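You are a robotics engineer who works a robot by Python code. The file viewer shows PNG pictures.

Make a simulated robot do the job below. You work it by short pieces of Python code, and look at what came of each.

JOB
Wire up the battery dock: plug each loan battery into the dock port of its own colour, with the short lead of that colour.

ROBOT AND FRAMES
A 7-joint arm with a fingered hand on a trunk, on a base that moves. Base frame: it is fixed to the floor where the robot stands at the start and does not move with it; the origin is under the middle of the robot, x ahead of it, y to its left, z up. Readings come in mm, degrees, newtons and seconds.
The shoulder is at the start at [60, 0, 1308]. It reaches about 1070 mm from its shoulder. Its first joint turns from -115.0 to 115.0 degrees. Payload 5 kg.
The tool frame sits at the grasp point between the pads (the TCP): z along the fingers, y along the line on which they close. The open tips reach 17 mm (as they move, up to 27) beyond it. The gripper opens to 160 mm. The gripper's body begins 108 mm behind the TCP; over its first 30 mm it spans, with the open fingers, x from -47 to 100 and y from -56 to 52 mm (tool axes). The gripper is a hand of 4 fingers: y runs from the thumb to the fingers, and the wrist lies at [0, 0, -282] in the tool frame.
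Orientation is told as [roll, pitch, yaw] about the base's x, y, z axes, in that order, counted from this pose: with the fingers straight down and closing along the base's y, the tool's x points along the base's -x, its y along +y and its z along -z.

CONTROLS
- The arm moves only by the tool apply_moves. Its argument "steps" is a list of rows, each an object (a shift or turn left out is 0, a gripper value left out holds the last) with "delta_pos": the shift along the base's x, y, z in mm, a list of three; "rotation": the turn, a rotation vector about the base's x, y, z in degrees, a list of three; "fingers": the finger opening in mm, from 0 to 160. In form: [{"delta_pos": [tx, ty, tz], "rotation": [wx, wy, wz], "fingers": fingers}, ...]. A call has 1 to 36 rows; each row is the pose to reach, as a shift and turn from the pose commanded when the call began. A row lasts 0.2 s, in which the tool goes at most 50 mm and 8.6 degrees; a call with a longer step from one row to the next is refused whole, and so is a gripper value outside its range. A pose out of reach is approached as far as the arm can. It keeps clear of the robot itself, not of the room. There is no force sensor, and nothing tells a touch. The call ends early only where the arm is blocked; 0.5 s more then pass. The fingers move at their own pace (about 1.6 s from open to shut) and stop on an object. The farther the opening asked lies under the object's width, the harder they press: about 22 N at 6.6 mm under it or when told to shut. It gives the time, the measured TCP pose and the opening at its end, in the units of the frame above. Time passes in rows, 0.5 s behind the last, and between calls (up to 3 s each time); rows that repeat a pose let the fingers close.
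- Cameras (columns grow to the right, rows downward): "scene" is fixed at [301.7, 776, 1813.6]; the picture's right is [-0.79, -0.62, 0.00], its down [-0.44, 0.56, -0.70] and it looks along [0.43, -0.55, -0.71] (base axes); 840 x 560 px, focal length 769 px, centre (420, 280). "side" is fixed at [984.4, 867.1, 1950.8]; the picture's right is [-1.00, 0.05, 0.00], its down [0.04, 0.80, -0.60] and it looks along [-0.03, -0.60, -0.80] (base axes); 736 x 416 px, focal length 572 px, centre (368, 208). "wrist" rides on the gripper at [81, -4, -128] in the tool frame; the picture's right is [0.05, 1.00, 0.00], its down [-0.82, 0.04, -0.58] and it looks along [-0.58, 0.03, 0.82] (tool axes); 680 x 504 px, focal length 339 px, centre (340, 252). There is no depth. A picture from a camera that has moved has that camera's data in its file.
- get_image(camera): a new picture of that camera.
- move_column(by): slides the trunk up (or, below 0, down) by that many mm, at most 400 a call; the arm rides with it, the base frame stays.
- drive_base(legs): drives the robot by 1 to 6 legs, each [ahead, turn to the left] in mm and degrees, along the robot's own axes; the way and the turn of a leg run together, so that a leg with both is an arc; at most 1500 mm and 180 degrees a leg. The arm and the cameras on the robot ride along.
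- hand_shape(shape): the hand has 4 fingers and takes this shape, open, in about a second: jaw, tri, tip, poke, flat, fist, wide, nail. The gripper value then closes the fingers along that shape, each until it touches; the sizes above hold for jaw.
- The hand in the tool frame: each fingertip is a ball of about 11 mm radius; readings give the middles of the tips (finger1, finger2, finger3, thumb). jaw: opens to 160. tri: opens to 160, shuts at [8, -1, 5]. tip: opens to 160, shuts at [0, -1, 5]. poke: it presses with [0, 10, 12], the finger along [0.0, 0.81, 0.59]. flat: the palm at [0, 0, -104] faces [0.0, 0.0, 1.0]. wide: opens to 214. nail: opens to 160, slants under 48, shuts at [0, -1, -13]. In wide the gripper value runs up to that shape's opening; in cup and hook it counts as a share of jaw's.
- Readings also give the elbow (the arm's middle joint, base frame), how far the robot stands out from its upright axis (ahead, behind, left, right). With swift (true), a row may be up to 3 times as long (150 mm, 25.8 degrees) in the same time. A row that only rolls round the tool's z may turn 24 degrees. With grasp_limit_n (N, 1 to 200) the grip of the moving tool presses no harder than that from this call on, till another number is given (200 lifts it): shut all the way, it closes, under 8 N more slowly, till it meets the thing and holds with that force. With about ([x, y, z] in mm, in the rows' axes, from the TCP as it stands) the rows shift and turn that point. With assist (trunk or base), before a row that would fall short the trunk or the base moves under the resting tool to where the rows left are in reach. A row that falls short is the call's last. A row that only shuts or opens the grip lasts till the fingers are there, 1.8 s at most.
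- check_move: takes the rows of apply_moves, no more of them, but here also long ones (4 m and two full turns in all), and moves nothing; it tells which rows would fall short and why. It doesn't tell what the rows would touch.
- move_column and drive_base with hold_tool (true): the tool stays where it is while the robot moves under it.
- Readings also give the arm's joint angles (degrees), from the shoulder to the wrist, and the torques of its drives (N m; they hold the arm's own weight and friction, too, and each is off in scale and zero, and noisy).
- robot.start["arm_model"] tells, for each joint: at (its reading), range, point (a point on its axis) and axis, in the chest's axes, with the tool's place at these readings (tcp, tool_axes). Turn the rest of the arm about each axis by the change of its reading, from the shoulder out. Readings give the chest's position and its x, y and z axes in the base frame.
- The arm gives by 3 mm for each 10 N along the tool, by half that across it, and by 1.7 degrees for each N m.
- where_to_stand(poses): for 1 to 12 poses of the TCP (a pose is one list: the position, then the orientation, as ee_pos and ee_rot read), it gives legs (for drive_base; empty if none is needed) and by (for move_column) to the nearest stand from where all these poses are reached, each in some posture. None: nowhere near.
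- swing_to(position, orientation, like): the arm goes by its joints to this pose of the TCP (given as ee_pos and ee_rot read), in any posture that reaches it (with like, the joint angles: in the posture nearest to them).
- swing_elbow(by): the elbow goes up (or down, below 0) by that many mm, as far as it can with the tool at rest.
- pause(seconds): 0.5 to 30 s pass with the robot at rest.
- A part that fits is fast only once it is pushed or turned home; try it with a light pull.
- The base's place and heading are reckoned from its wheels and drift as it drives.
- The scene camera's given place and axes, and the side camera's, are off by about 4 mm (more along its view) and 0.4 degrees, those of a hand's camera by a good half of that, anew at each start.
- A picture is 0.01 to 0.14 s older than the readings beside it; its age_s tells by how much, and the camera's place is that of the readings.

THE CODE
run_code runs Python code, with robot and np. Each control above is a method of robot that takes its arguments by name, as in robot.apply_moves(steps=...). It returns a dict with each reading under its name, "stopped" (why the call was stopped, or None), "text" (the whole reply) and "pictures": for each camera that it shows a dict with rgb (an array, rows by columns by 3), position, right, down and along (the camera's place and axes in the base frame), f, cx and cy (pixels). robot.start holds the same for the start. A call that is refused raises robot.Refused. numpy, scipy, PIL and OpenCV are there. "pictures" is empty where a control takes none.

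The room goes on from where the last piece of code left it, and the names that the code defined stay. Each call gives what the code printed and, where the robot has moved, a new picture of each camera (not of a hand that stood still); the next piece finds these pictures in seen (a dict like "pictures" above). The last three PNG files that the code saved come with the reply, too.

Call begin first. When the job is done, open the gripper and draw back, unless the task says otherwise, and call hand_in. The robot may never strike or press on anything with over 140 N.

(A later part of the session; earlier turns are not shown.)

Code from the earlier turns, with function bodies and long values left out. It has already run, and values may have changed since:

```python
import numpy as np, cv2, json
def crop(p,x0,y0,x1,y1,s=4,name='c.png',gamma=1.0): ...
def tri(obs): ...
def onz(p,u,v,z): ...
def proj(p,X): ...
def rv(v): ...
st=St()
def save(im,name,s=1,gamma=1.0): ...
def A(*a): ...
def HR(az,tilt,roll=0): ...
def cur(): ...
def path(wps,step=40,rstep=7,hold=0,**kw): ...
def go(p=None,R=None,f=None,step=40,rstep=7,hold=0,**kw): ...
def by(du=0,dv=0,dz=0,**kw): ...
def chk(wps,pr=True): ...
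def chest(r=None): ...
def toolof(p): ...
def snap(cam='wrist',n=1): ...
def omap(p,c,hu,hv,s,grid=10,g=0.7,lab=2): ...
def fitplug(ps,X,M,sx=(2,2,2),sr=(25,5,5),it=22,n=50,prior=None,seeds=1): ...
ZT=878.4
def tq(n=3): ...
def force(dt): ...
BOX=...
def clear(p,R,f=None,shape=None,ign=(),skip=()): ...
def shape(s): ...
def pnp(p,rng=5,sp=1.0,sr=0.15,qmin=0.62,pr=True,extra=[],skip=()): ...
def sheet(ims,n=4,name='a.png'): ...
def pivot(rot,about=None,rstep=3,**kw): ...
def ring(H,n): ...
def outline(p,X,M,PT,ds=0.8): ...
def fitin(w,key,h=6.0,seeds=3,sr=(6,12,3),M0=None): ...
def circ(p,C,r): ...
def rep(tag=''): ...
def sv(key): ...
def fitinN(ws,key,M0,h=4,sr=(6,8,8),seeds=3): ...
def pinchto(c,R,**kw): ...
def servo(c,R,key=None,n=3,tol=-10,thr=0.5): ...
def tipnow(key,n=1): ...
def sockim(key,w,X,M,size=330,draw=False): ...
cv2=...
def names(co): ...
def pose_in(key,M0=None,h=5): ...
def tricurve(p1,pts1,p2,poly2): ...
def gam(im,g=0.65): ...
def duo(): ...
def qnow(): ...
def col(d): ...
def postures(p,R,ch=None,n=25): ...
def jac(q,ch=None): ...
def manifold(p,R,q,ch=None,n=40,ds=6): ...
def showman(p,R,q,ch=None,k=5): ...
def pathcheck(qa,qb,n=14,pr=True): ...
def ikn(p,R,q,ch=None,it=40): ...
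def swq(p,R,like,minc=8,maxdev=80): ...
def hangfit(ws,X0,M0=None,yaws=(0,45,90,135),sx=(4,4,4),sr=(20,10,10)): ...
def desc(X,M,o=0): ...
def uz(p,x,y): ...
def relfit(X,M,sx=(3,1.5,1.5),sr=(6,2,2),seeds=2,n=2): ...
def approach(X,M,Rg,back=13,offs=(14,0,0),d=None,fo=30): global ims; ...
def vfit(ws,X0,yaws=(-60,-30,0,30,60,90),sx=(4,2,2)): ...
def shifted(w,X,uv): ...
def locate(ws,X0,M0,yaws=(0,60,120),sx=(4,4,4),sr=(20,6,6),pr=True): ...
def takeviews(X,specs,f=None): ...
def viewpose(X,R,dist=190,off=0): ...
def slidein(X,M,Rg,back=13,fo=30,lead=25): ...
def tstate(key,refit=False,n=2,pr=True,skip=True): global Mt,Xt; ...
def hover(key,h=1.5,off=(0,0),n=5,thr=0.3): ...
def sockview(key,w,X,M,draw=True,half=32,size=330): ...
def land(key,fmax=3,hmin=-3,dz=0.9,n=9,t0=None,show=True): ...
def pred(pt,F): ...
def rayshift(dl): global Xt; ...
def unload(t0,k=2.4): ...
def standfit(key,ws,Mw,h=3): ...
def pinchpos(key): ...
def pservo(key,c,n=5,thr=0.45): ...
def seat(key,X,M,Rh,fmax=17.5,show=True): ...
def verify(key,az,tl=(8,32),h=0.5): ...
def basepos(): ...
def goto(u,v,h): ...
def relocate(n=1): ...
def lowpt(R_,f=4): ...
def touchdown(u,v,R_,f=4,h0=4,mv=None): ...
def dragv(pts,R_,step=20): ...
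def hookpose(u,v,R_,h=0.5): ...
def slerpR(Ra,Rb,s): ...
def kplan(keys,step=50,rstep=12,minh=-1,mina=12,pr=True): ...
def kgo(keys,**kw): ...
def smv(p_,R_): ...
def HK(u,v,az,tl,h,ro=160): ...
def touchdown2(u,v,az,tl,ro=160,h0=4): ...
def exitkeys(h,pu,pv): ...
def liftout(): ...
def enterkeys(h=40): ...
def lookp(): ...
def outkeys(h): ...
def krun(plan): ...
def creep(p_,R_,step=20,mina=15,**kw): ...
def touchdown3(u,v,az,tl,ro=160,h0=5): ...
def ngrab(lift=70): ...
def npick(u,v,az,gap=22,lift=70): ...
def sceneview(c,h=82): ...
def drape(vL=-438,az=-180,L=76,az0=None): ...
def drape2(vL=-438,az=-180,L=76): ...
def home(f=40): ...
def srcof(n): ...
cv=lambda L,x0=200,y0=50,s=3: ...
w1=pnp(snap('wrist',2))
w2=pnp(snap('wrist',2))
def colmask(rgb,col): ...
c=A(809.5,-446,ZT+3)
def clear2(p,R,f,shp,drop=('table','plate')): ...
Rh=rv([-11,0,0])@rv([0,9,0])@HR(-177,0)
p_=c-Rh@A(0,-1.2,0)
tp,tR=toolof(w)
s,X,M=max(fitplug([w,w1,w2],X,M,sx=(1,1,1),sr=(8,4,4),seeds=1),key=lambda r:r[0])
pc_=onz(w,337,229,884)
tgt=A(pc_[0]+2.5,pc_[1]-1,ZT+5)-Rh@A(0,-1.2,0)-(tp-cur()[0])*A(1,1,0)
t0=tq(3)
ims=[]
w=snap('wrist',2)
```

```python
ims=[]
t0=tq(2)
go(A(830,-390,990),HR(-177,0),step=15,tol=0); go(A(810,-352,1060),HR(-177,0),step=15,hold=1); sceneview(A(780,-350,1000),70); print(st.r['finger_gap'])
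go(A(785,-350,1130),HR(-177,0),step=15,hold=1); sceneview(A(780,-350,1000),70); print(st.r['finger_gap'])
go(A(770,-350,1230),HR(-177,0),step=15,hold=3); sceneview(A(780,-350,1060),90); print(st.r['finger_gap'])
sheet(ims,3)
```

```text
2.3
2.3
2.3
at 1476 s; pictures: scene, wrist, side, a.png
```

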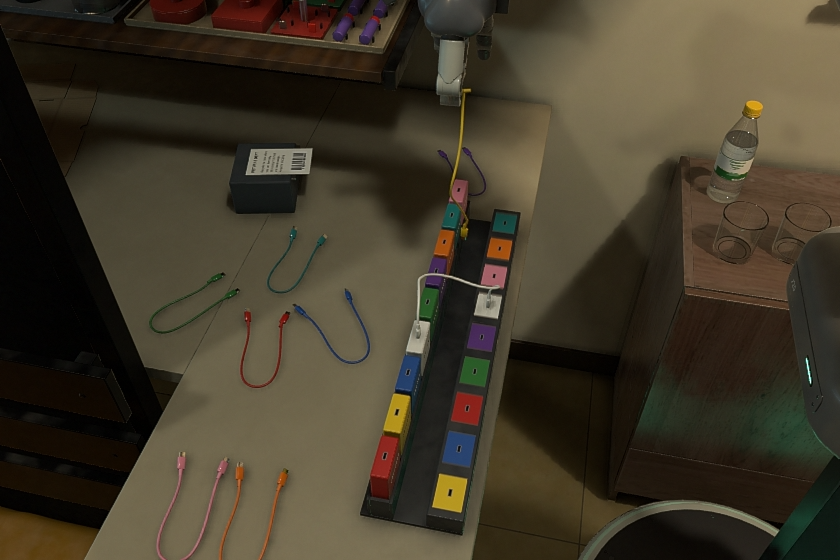

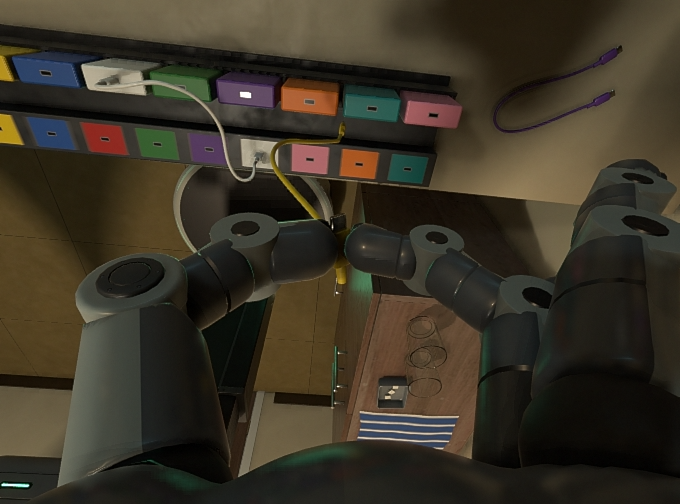

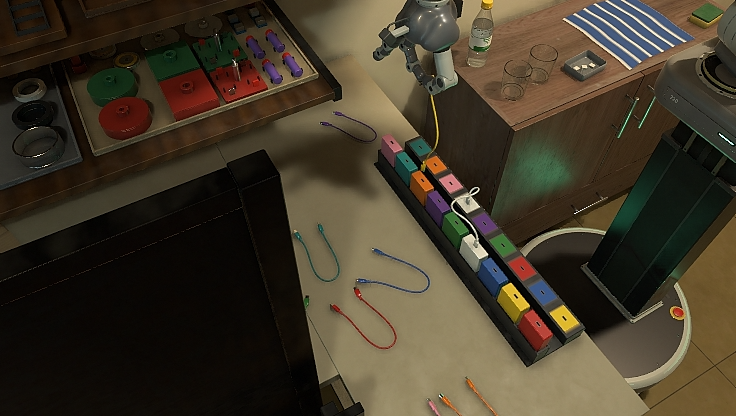

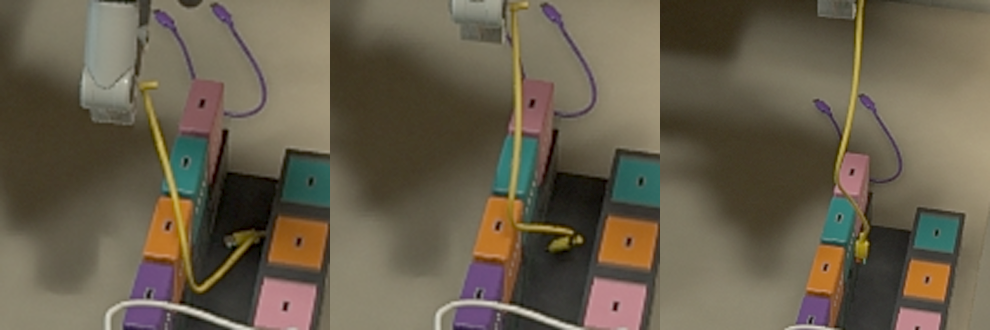

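```python
ims=[]
go(A(770,-350,1305),HR(-177,0),step=20); go(A(860,-290,1305),HR(-177,0),step=20)
go(A(865,-100,1260),HR(-80,0),step=25); go(A(850,100,1230),HR(15,0),step=25); go(A(840,205,1200),HR(15,0),step=20,hold=5)
print(st.r['finger_gap']); print(qnow())
```

```text
2.1
[-9.5, 46.0, 27.3, 67.4, -44.9, 84.4, -93.2]
at 1489 s; pictures: scene, wrist, side
```

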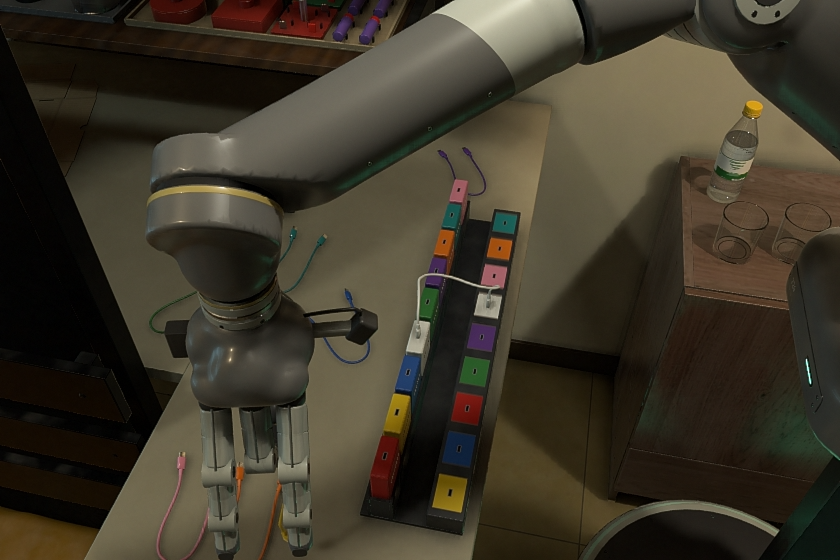

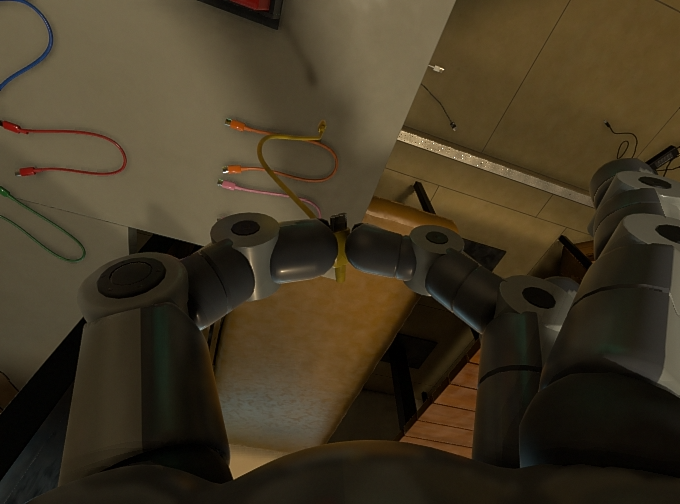

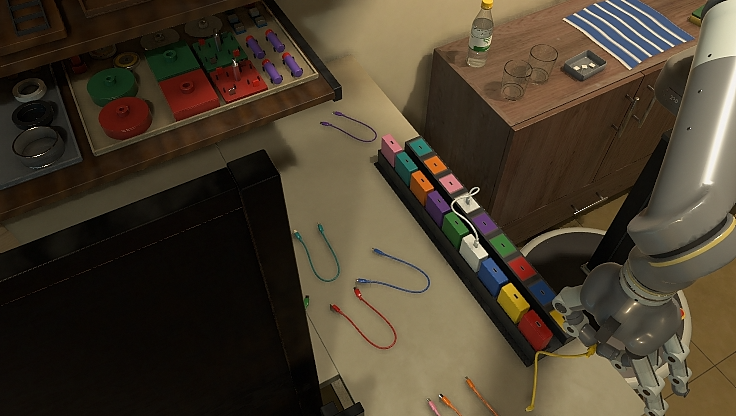

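```python
ims=[]
Rl=HR(-80,0)
go(A(850,205,1200),Rl,step=20,hold=6)
w=snap('wrist',2); ims.append(gam(w['rgb']))
path([(A(850,207,1160),Rl),(A(835,220,1125),Rl),(A(795,250,1060),Rl),(A(750,285,980),Rl)],step=12,hold=2)
w=snap('wrist',2); ims.append(gam(w['rgb']))
sheet(ims,2)
```

```text
at 1501 s; pictures: scene, wrist, side, a.png
```

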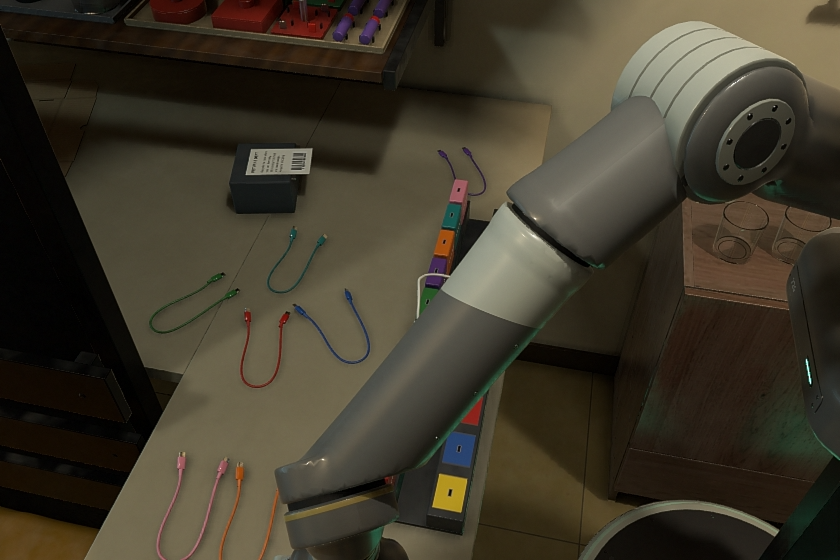

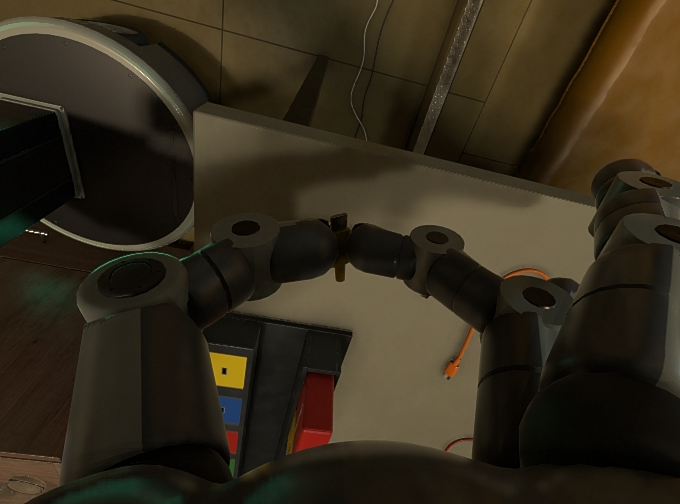

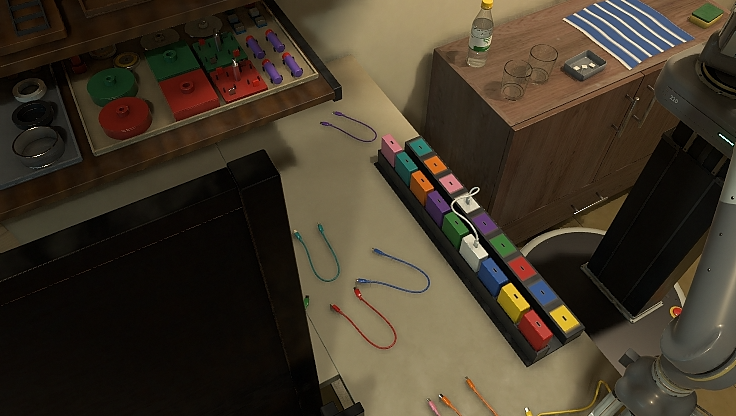

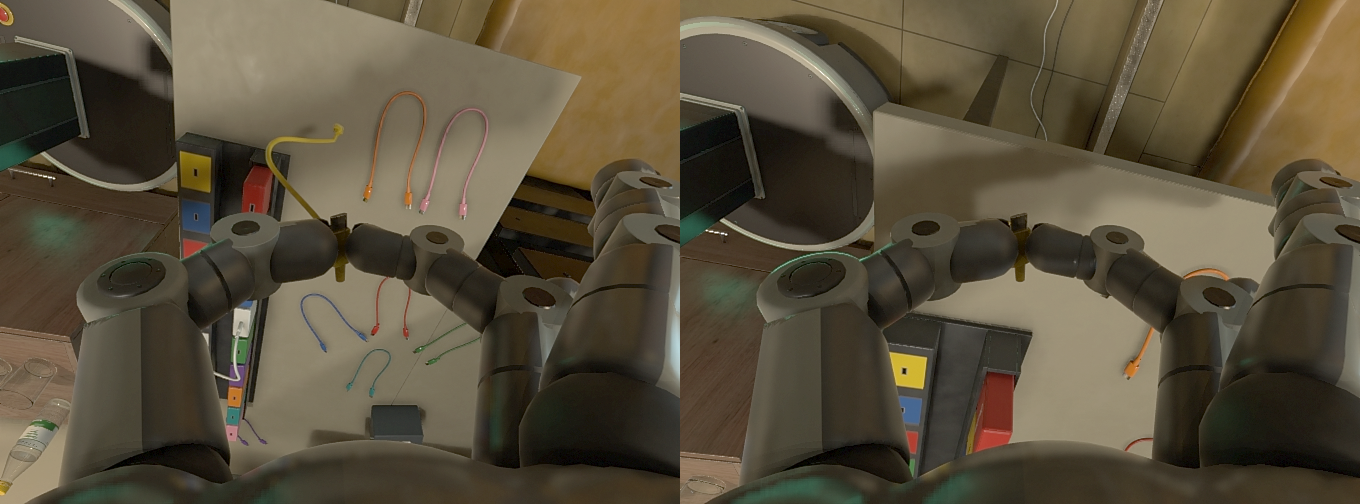

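```python
ims=[]
sd=snap('side'); print(onz(sd,528,411,ZT+3),onz(sd,603,381,ZT+3))
path([(A(730,310,930),Rl),(A(722,330,ZT+6),Rl)],step=10,hold=2,tol=0)
w=snap('wrist',2); save(gam(w['rgb']),'a.png',1.5); sd=snap('side'); save(omap(sd,A(760,200,ZT+2),140,140,2.5,grid=20,lab=2),'b.png')
```

```text
[851.98 185.98 881.4 ] [691.06 211.59 881.4 ]
at 1504 s; pictures: scene, wrist, side, a.png, b.png
```

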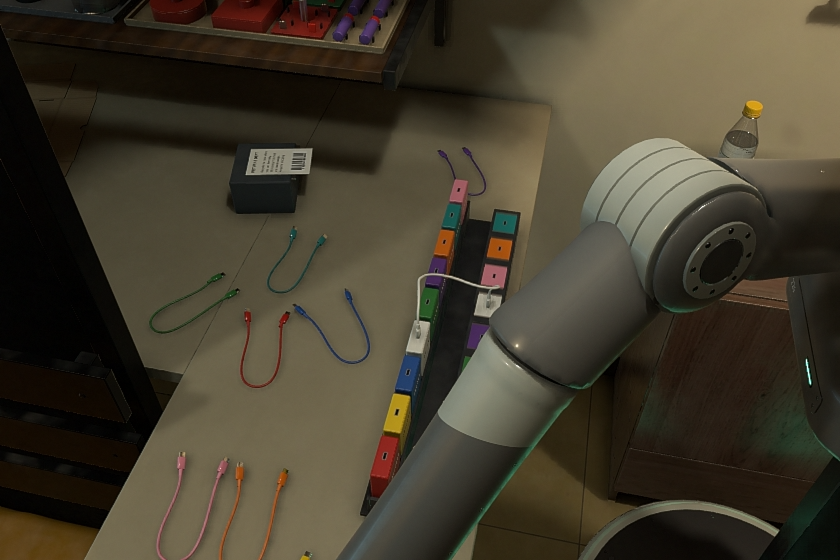

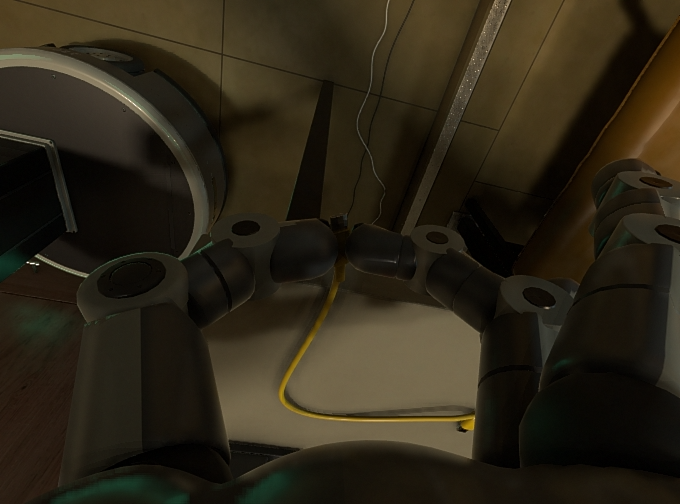

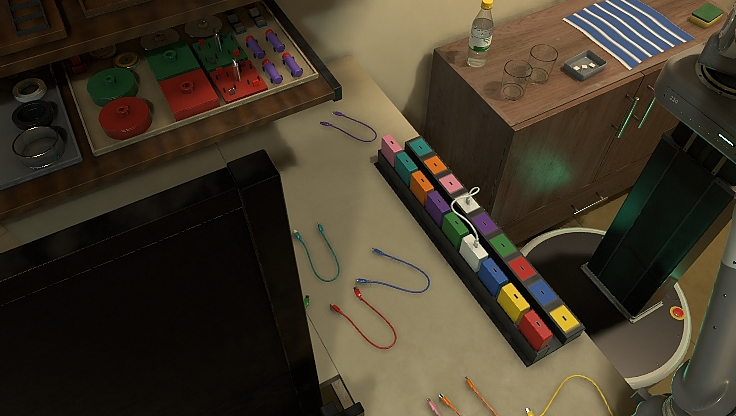

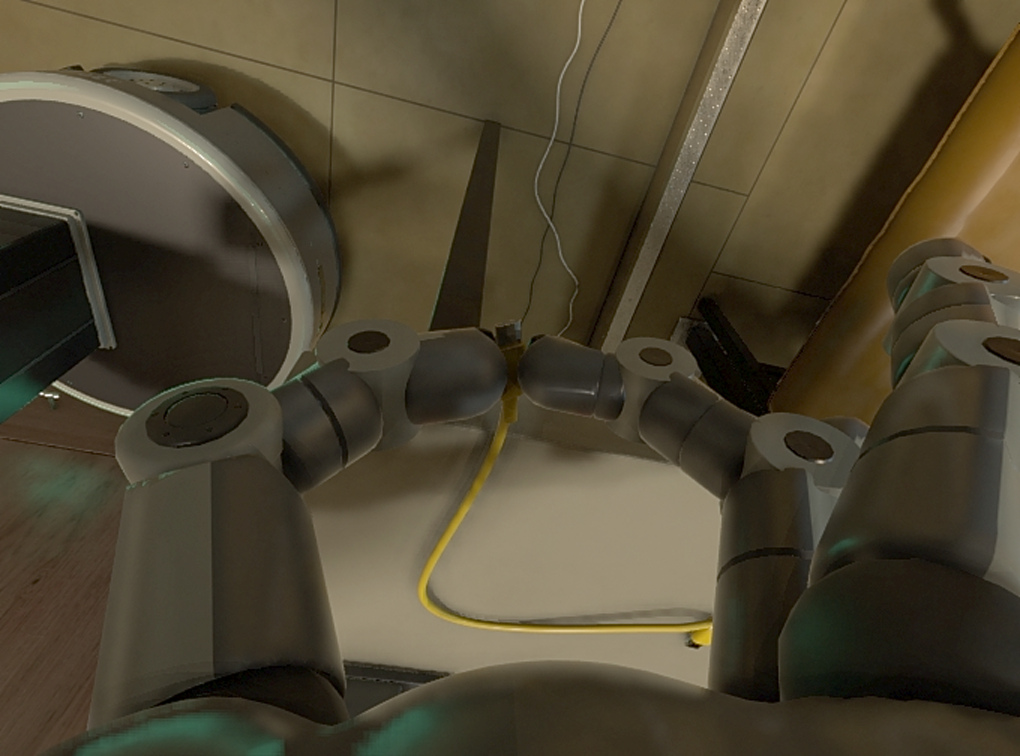

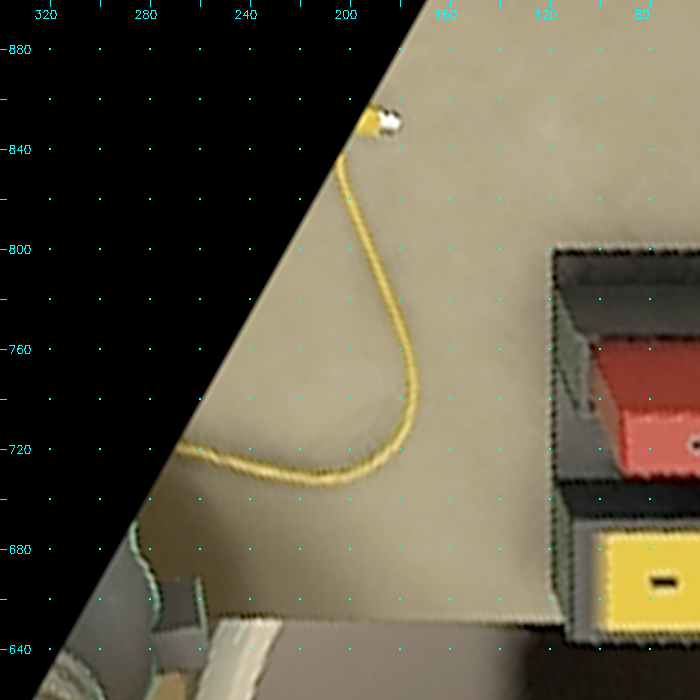

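```python
ims=[]
go(A(722,338,ZT+3),Rl,step=8,hold=1,tol=0)
go(f=26,hold=5,tol=-10); w=snap('wrist',2); ims.append(gam(w['rgb']))
by(0,12,40,step=15,hold=2,tol=0); w=snap('wrist',2); ims.append(gam(w['rgb']))
sheet(ims,2)
```

```text
at 1510 s; pictures: scene, wrist, side, a.png
```

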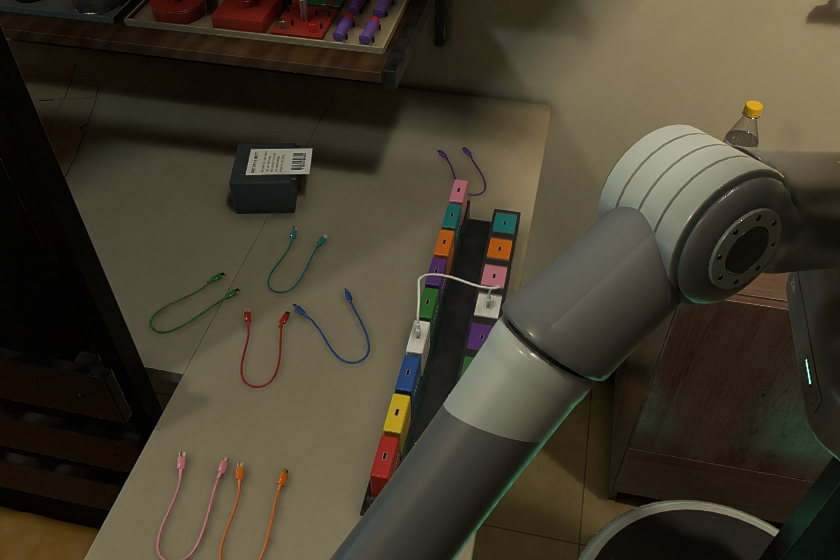

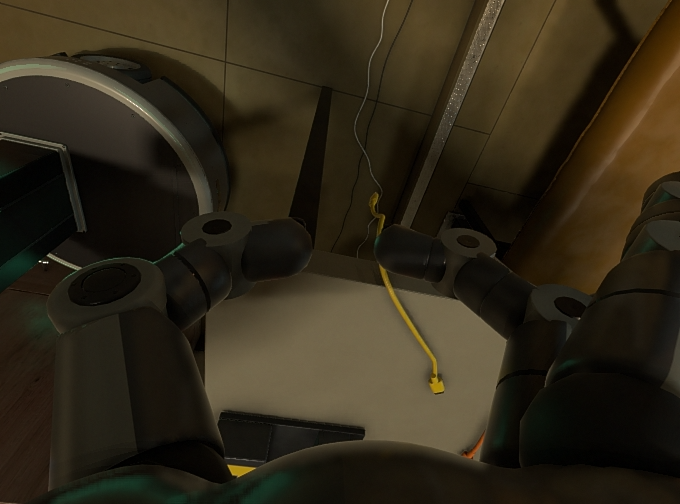

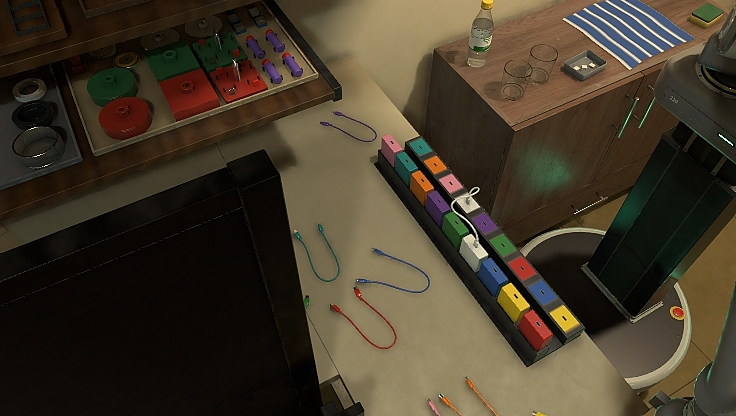

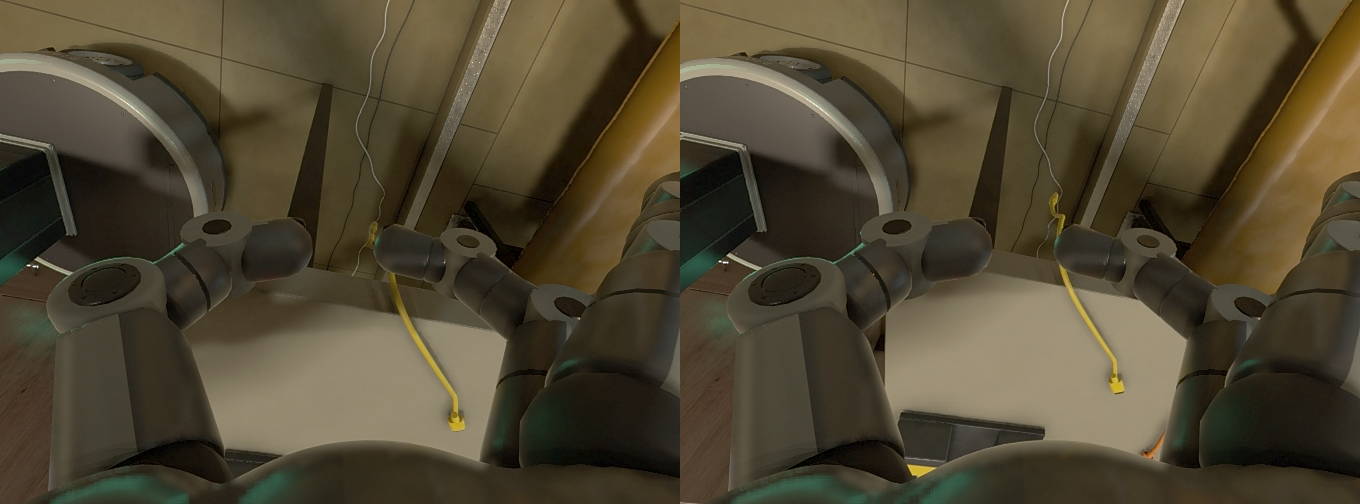

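```python
wa=snap('wrist',2); print(onz(w,437,384,ZT+3))
go(A(745,375,925),HR(-80,20),f=60,hold=2,step=25); wb=snap('wrist',2)
crop(wa,290,150,490,420,3,'a.png',0.6); crop(wb,240,130,490,420,3,'b.png',0.6)
```

```text
[836.59 203.6  881.4 ]
at 1511 s; pictures: scene, wrist, side, a.png, b.png
```

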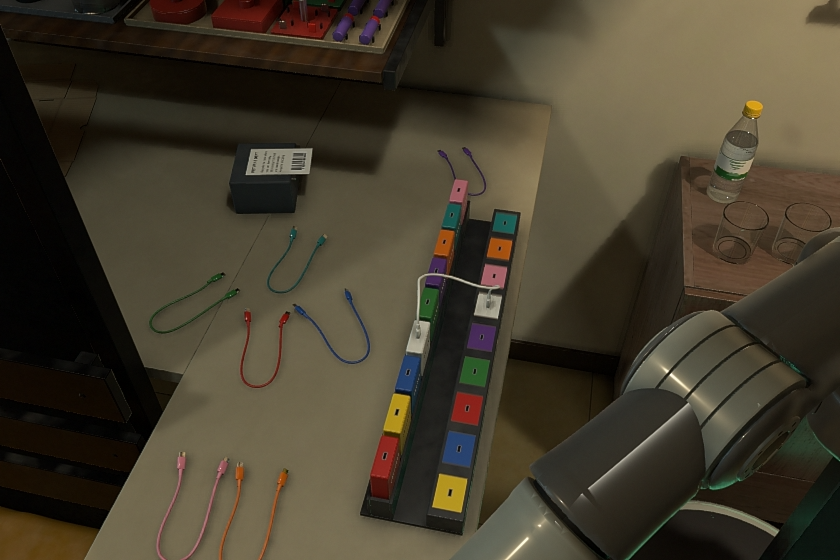

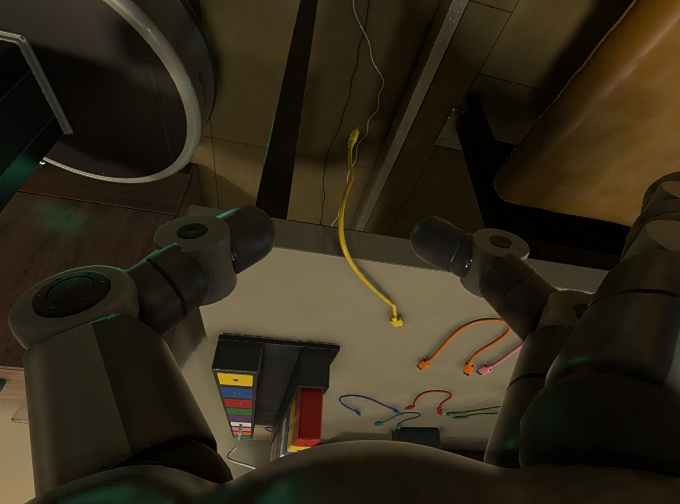

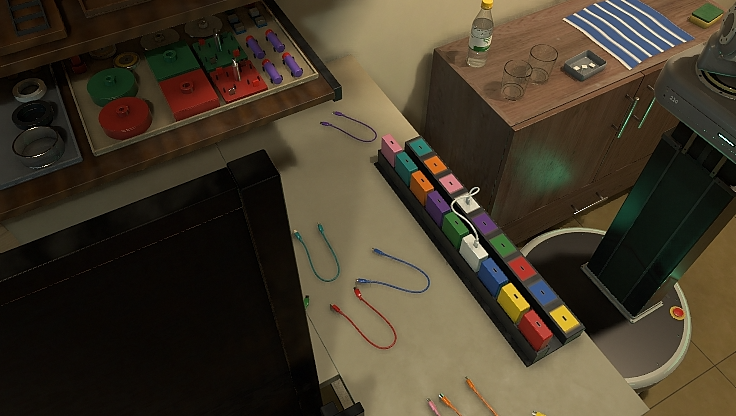

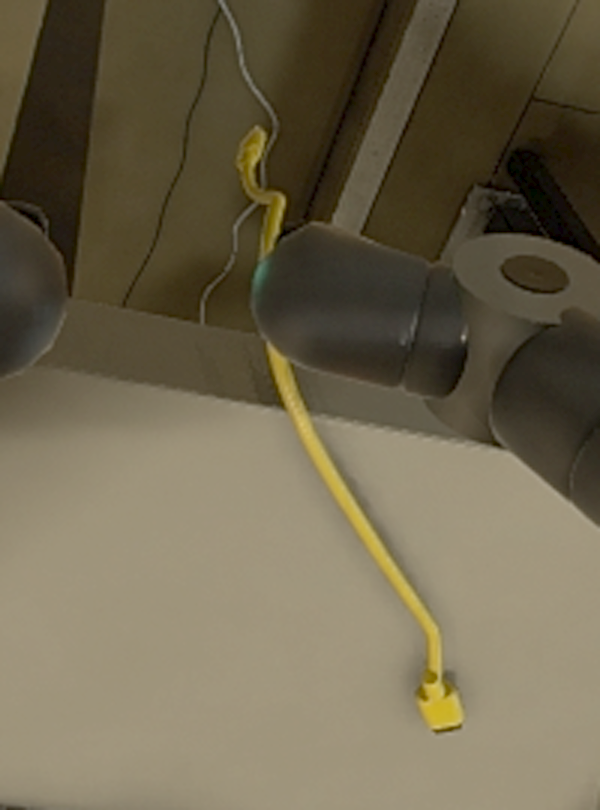

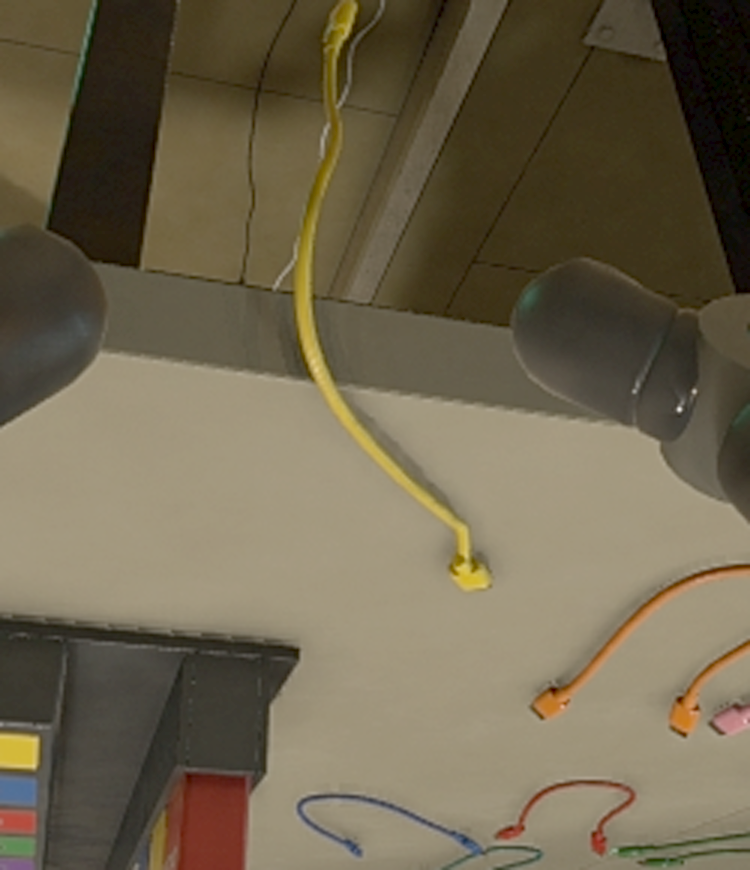

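```python
X0,e=tri([(wa,290+252/3,150+147/3),(wb,240+341/3,130+22/3)]); print(X0,e, onz(wb,240+470/3,130+575/3,ZT+3))
shape('tip')
for az,tl,d in [(-80,45,210),(-40,45,210),(-120,45,210)]:
    R_=HR(az,tl); p_=viewpose(X0,R_,d); print(np.round(p_),clear(p_,R_,60)); chk([(p_,R_)])
```

```text
[774.92 276.57 710.89] [0.17, 0.17] [836.43 201.11 881.4 ]
[764. 332. 727.] (78.8, 'th', 'apron')
would fall short: row 1 (row 1: the arm is stretched; short by 149.0 mm and 18.0 degrees; no clear posture reaches the last pose from here; it does with the base 200.0 mm ahead and 0.0 to the left and the trunk moved by -150.0; with assist the robot looks for a place from which the rows are in reach)
[731. 312. 727.] (26.3, 'body', 'table')
every row is in reach
[802. 326. 727.] (37.9, 'f3', 'table')
would fall short: row 1 (row 1: the arm is stretched; short by 182.0 mm and 40.0 degrees; no clear posture reaches the last pose from here; it does with the base 300.0 mm ahead and 0.0 to the left and the trunk moved by -300.0; with assist the robot looks for a place from which the rows are in reach)
at 1512 s; pictures: scene, wrist, side
```

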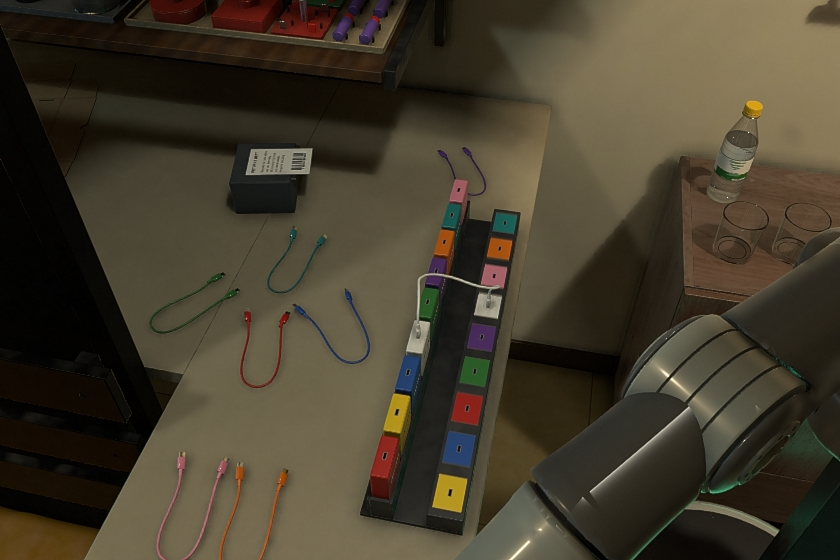

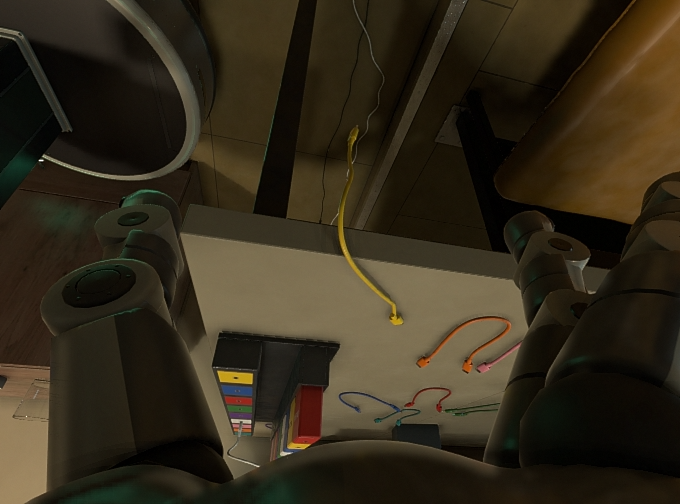

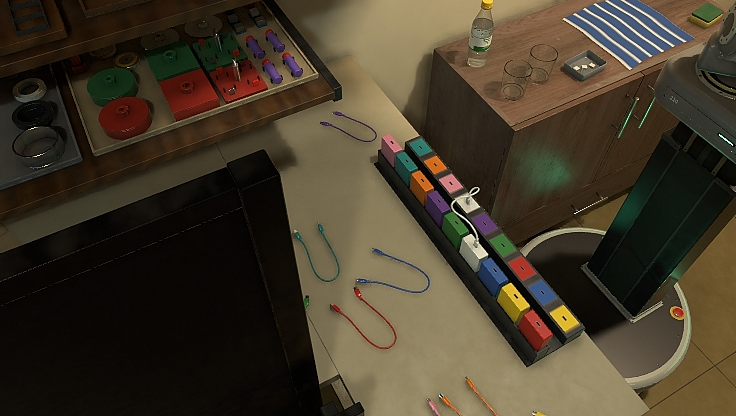

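```python
go(A(760,340,990),HR(-80,0),f=50,step=30); go(A(835,190,960),HR(-80,0),hold=2); w1=snap('wrist',2)
go(A(830,200,960),HR(-30,0),hold=2); w2=snap('wrist',2)
sheet([omap(w,A(830,215,ZT+3),45,45,7,grid=10,lab=1) for w in (w1,w2)],2,'a.png')
```

```text
at 1518 s; pictures: scene, wrist, side, a.png
```

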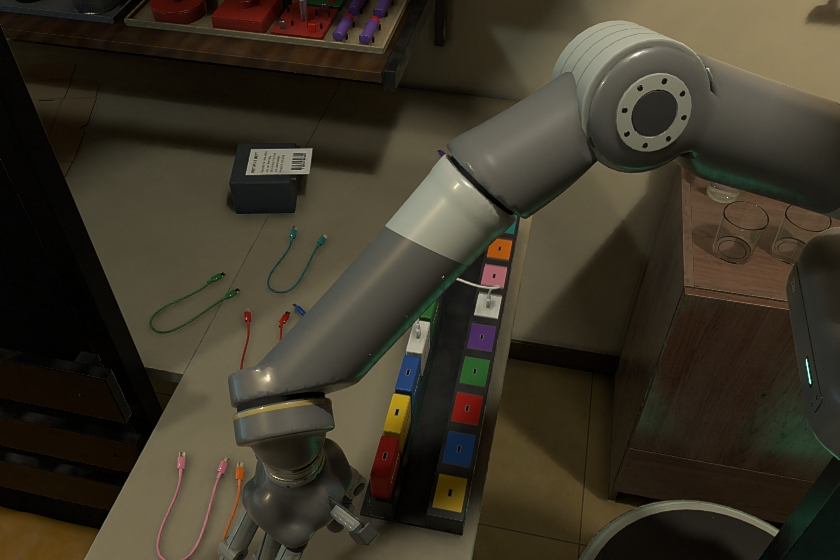

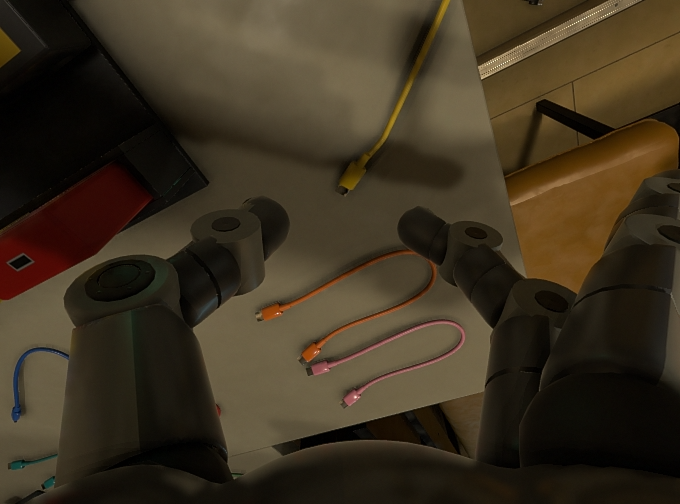

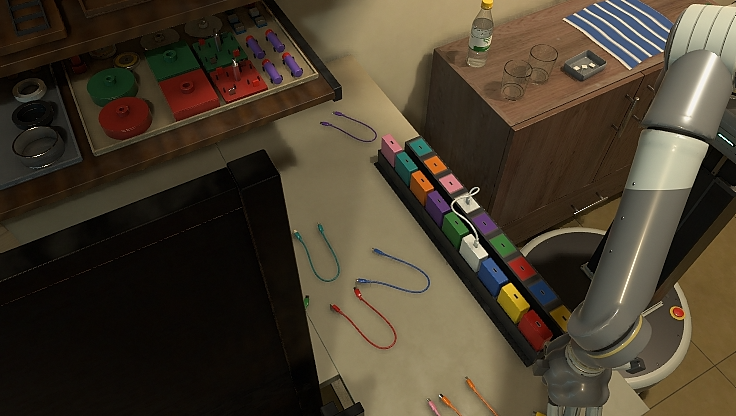

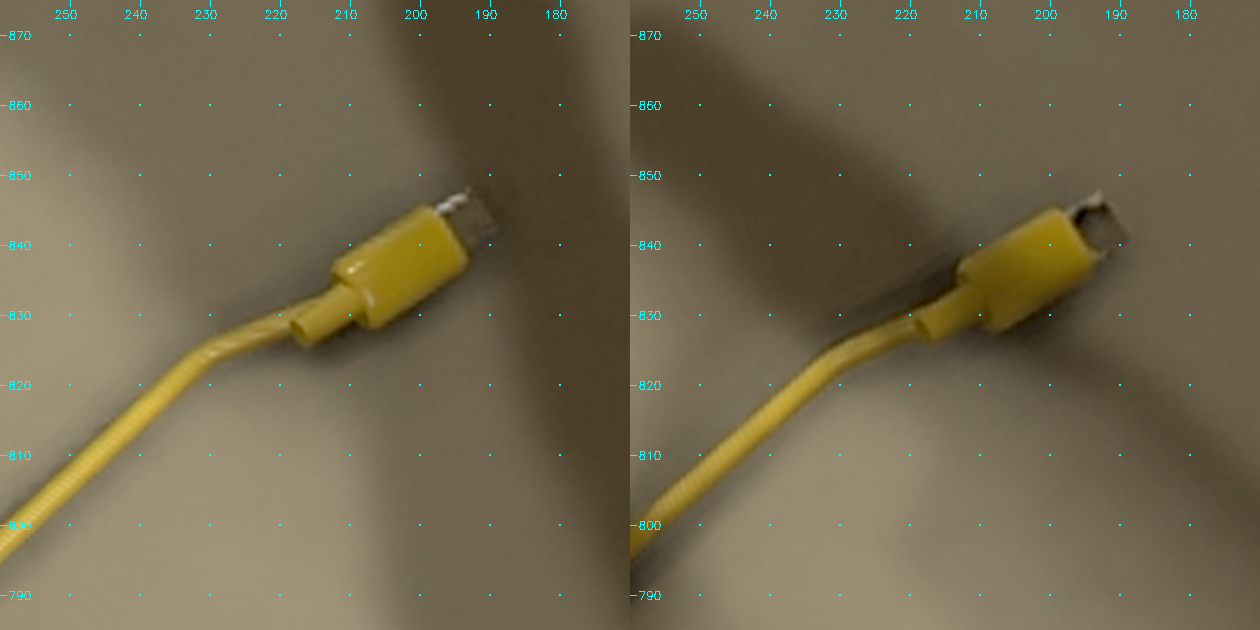

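```python
ims=[]
npick(837,202.5,-48,gap=22,lift=70)
sheet(ims,2)
```

```text
Traceback (most recent call last):
  File "code209", line 2, in <module>
    npick(837,202.5,-48,gap=22,lift=70)
    ~~~~~^^^^^^^^^^^^^^^^^^^^^^^^^^^^^^
  File "code170", line 7, in npick
    if st.r['shape']!='nail': shape('nail')
                              ~~~~~^^^^^^^^
RuntimeError: no room to open (-6.7, 'th', 'bats')
at 1518 s; pictures: none, as the robot has not moved
```

```python
ims=[]
go(A(837,205,1010),HR(-48,0)); shape('nail')
npick(837,202.5,-48,gap=22,lift=70)
sheet(ims,2)
```

```text
down z -0.1 F [ 0.2 -0.1  1.7]
gap 4.6
gap 3.0
at 1533 s; pictures: scene, wrist, side, a.png
```

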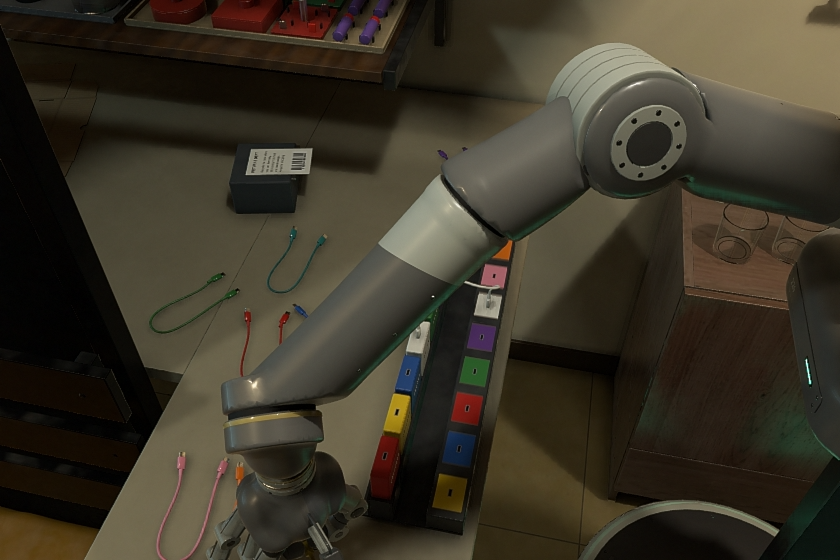

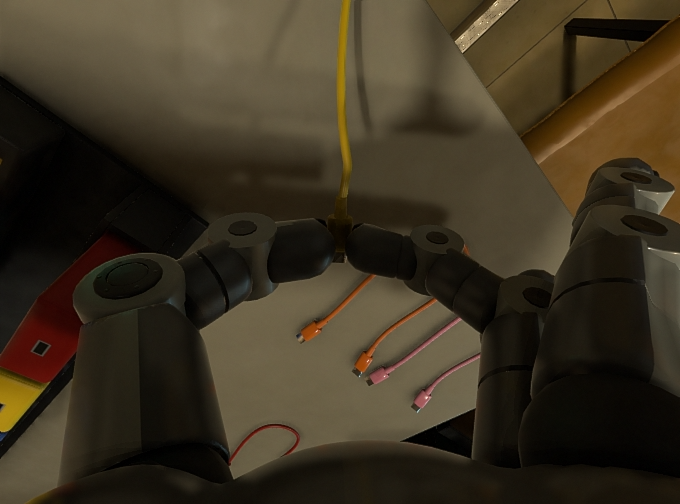

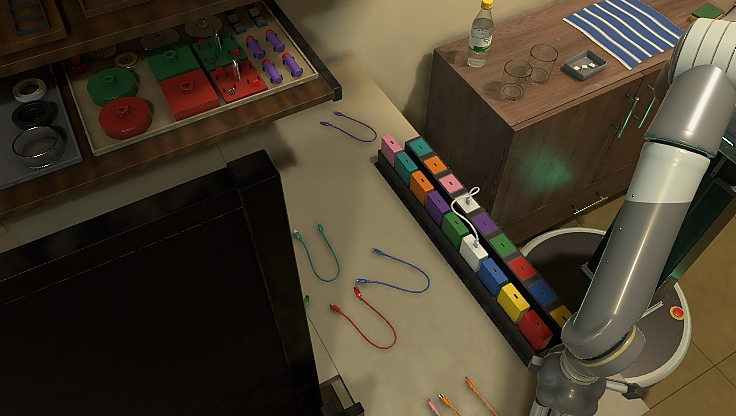

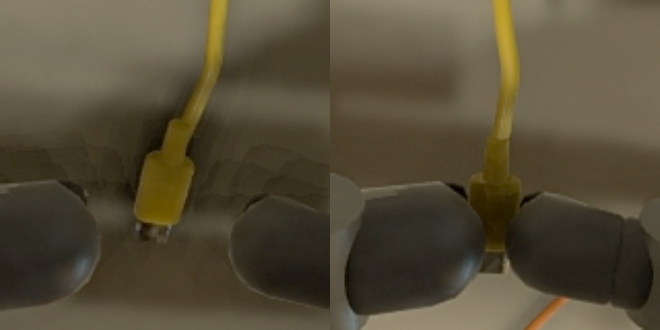

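```python
ims=[]
go(A(815,240,1050),HR(-48,0),step=15); go(A(800,250,1240),HR(-48,0),step=15,hold=2); print(st.r['finger_gap'])
go(A(860,150,1250),HR(-80,0),step=20); go(A(870,-100,1250),HR(-150,0),step=20); go(A(850,-270,1240),HR(-180,0),step=20)
go(A(815,-330,1225),HR(-180,0),step=15); go(A(795,-405,1215),HR(-180,0),step=12,hold=5); print(st.r['finger_gap'])
```

```text
2.9
2.9
at 1551 s; pictures: scene, wrist, side
```

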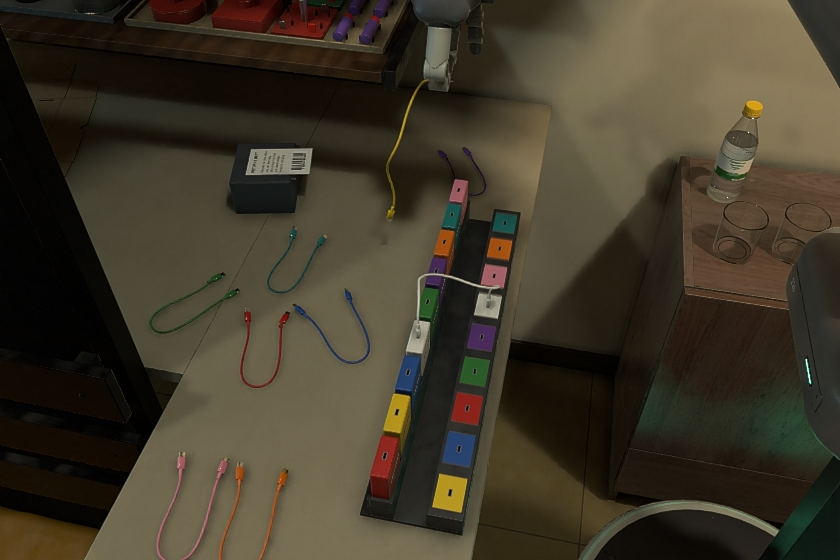

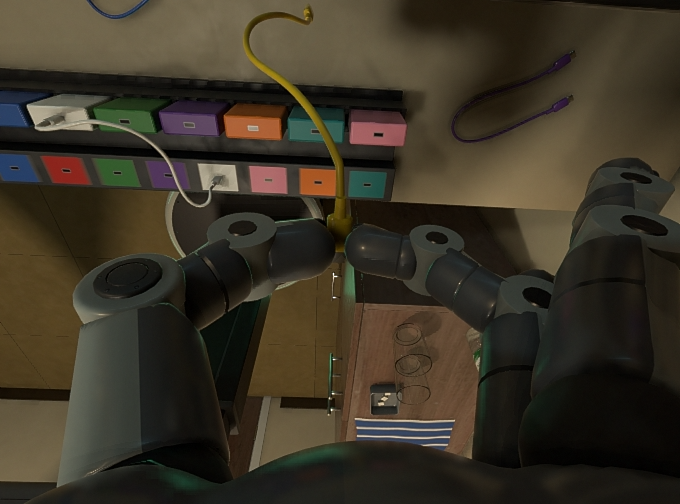

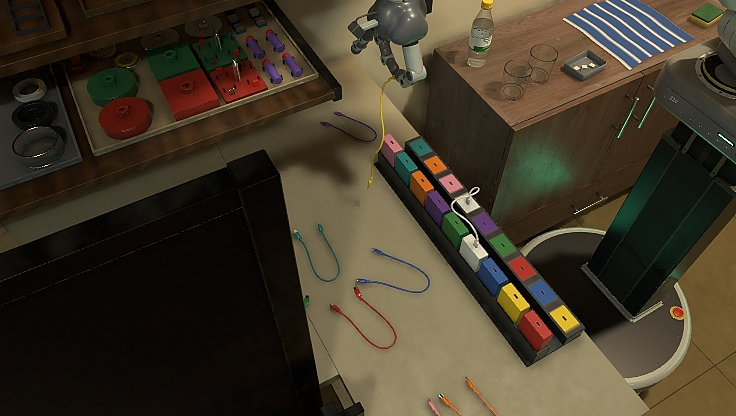

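```python
sc=seen['scene']; sc=snap('scene'); sd=snap('side'); w=snap('wrist',2)
print(tri([(sc,391,214),(sd,370,184),(w,308,13)]))
ims=[gam(cv2.resize(sc['rgb'][60:240,360:480],None,fx=4,fy=4,interpolation=cv2.INTER_CUBIC)),gam(cv2.resize(sd['rgb'][40:220,340:460],None,fx=4,fy=4,interpolation=cv2.INTER_CUBIC)),gam(cv2.resize(w['rgb'][0:288,220:412],None,fx=2.5,fy=2.5,interpolation=cv2.INTER_CUBIC))]
sheet(ims,3)
```

```text
(array([ 873.62, -370.07,  969.02]), [1.34, 1.6, 0.8])
at 1556 s; pictures: a.png
```

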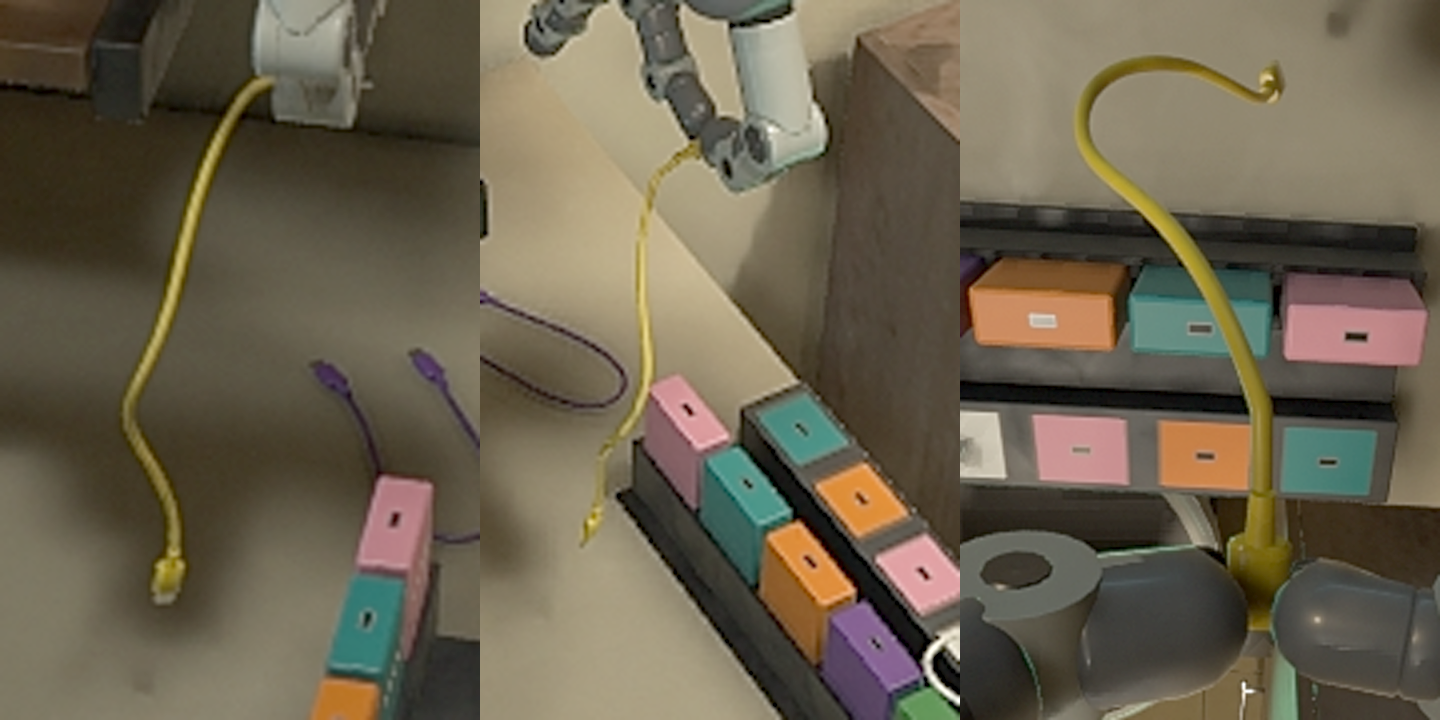

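```python
ims=[]
def views3(c,h=70):
    sc=snap('scene'); sd=snap('side'); w=snap('wrist',2)
    for p,hh in ((sc,h),(sd,h)):
        c_=proj(p,c); H_,W_=p['rgb'].shape[:2]; x,y=int(np.clip(c_[0],hh,W_-hh)),int(np.clip(c_[1],hh,H_-hh))
        ims.append(gam(cv2.resize(p['rgb'][y-hh:y+hh,x-hh:x+hh],(400,400),interpolation=cv2.INTER_CUBIC)))
    ims.append(gam(cv2.resize(w['rgb'][0:400,140:540],(400,400))))
    return sc,sd,w
R_=HR(-180,0)
path([(A(760,-440,1180),R_),(A(735,-455,1145),R_)],step=12,hold=2); views3(A(770,-420,1000))
path([(A(690,-452,1085),R_),(A(655,-447,1010),HR(-172,0))],step=12,hold=2); views3(A(740,-420,960))
path([(A(637,-442,950),HR(-165,0)),(A(628,-440,915),HR(-165,0))],step=10,hold=2); views3(A(720,-420,940))
sheet(ims,3)
```

```text
at 1567 s; pictures: scene, wrist, side, a.png
```

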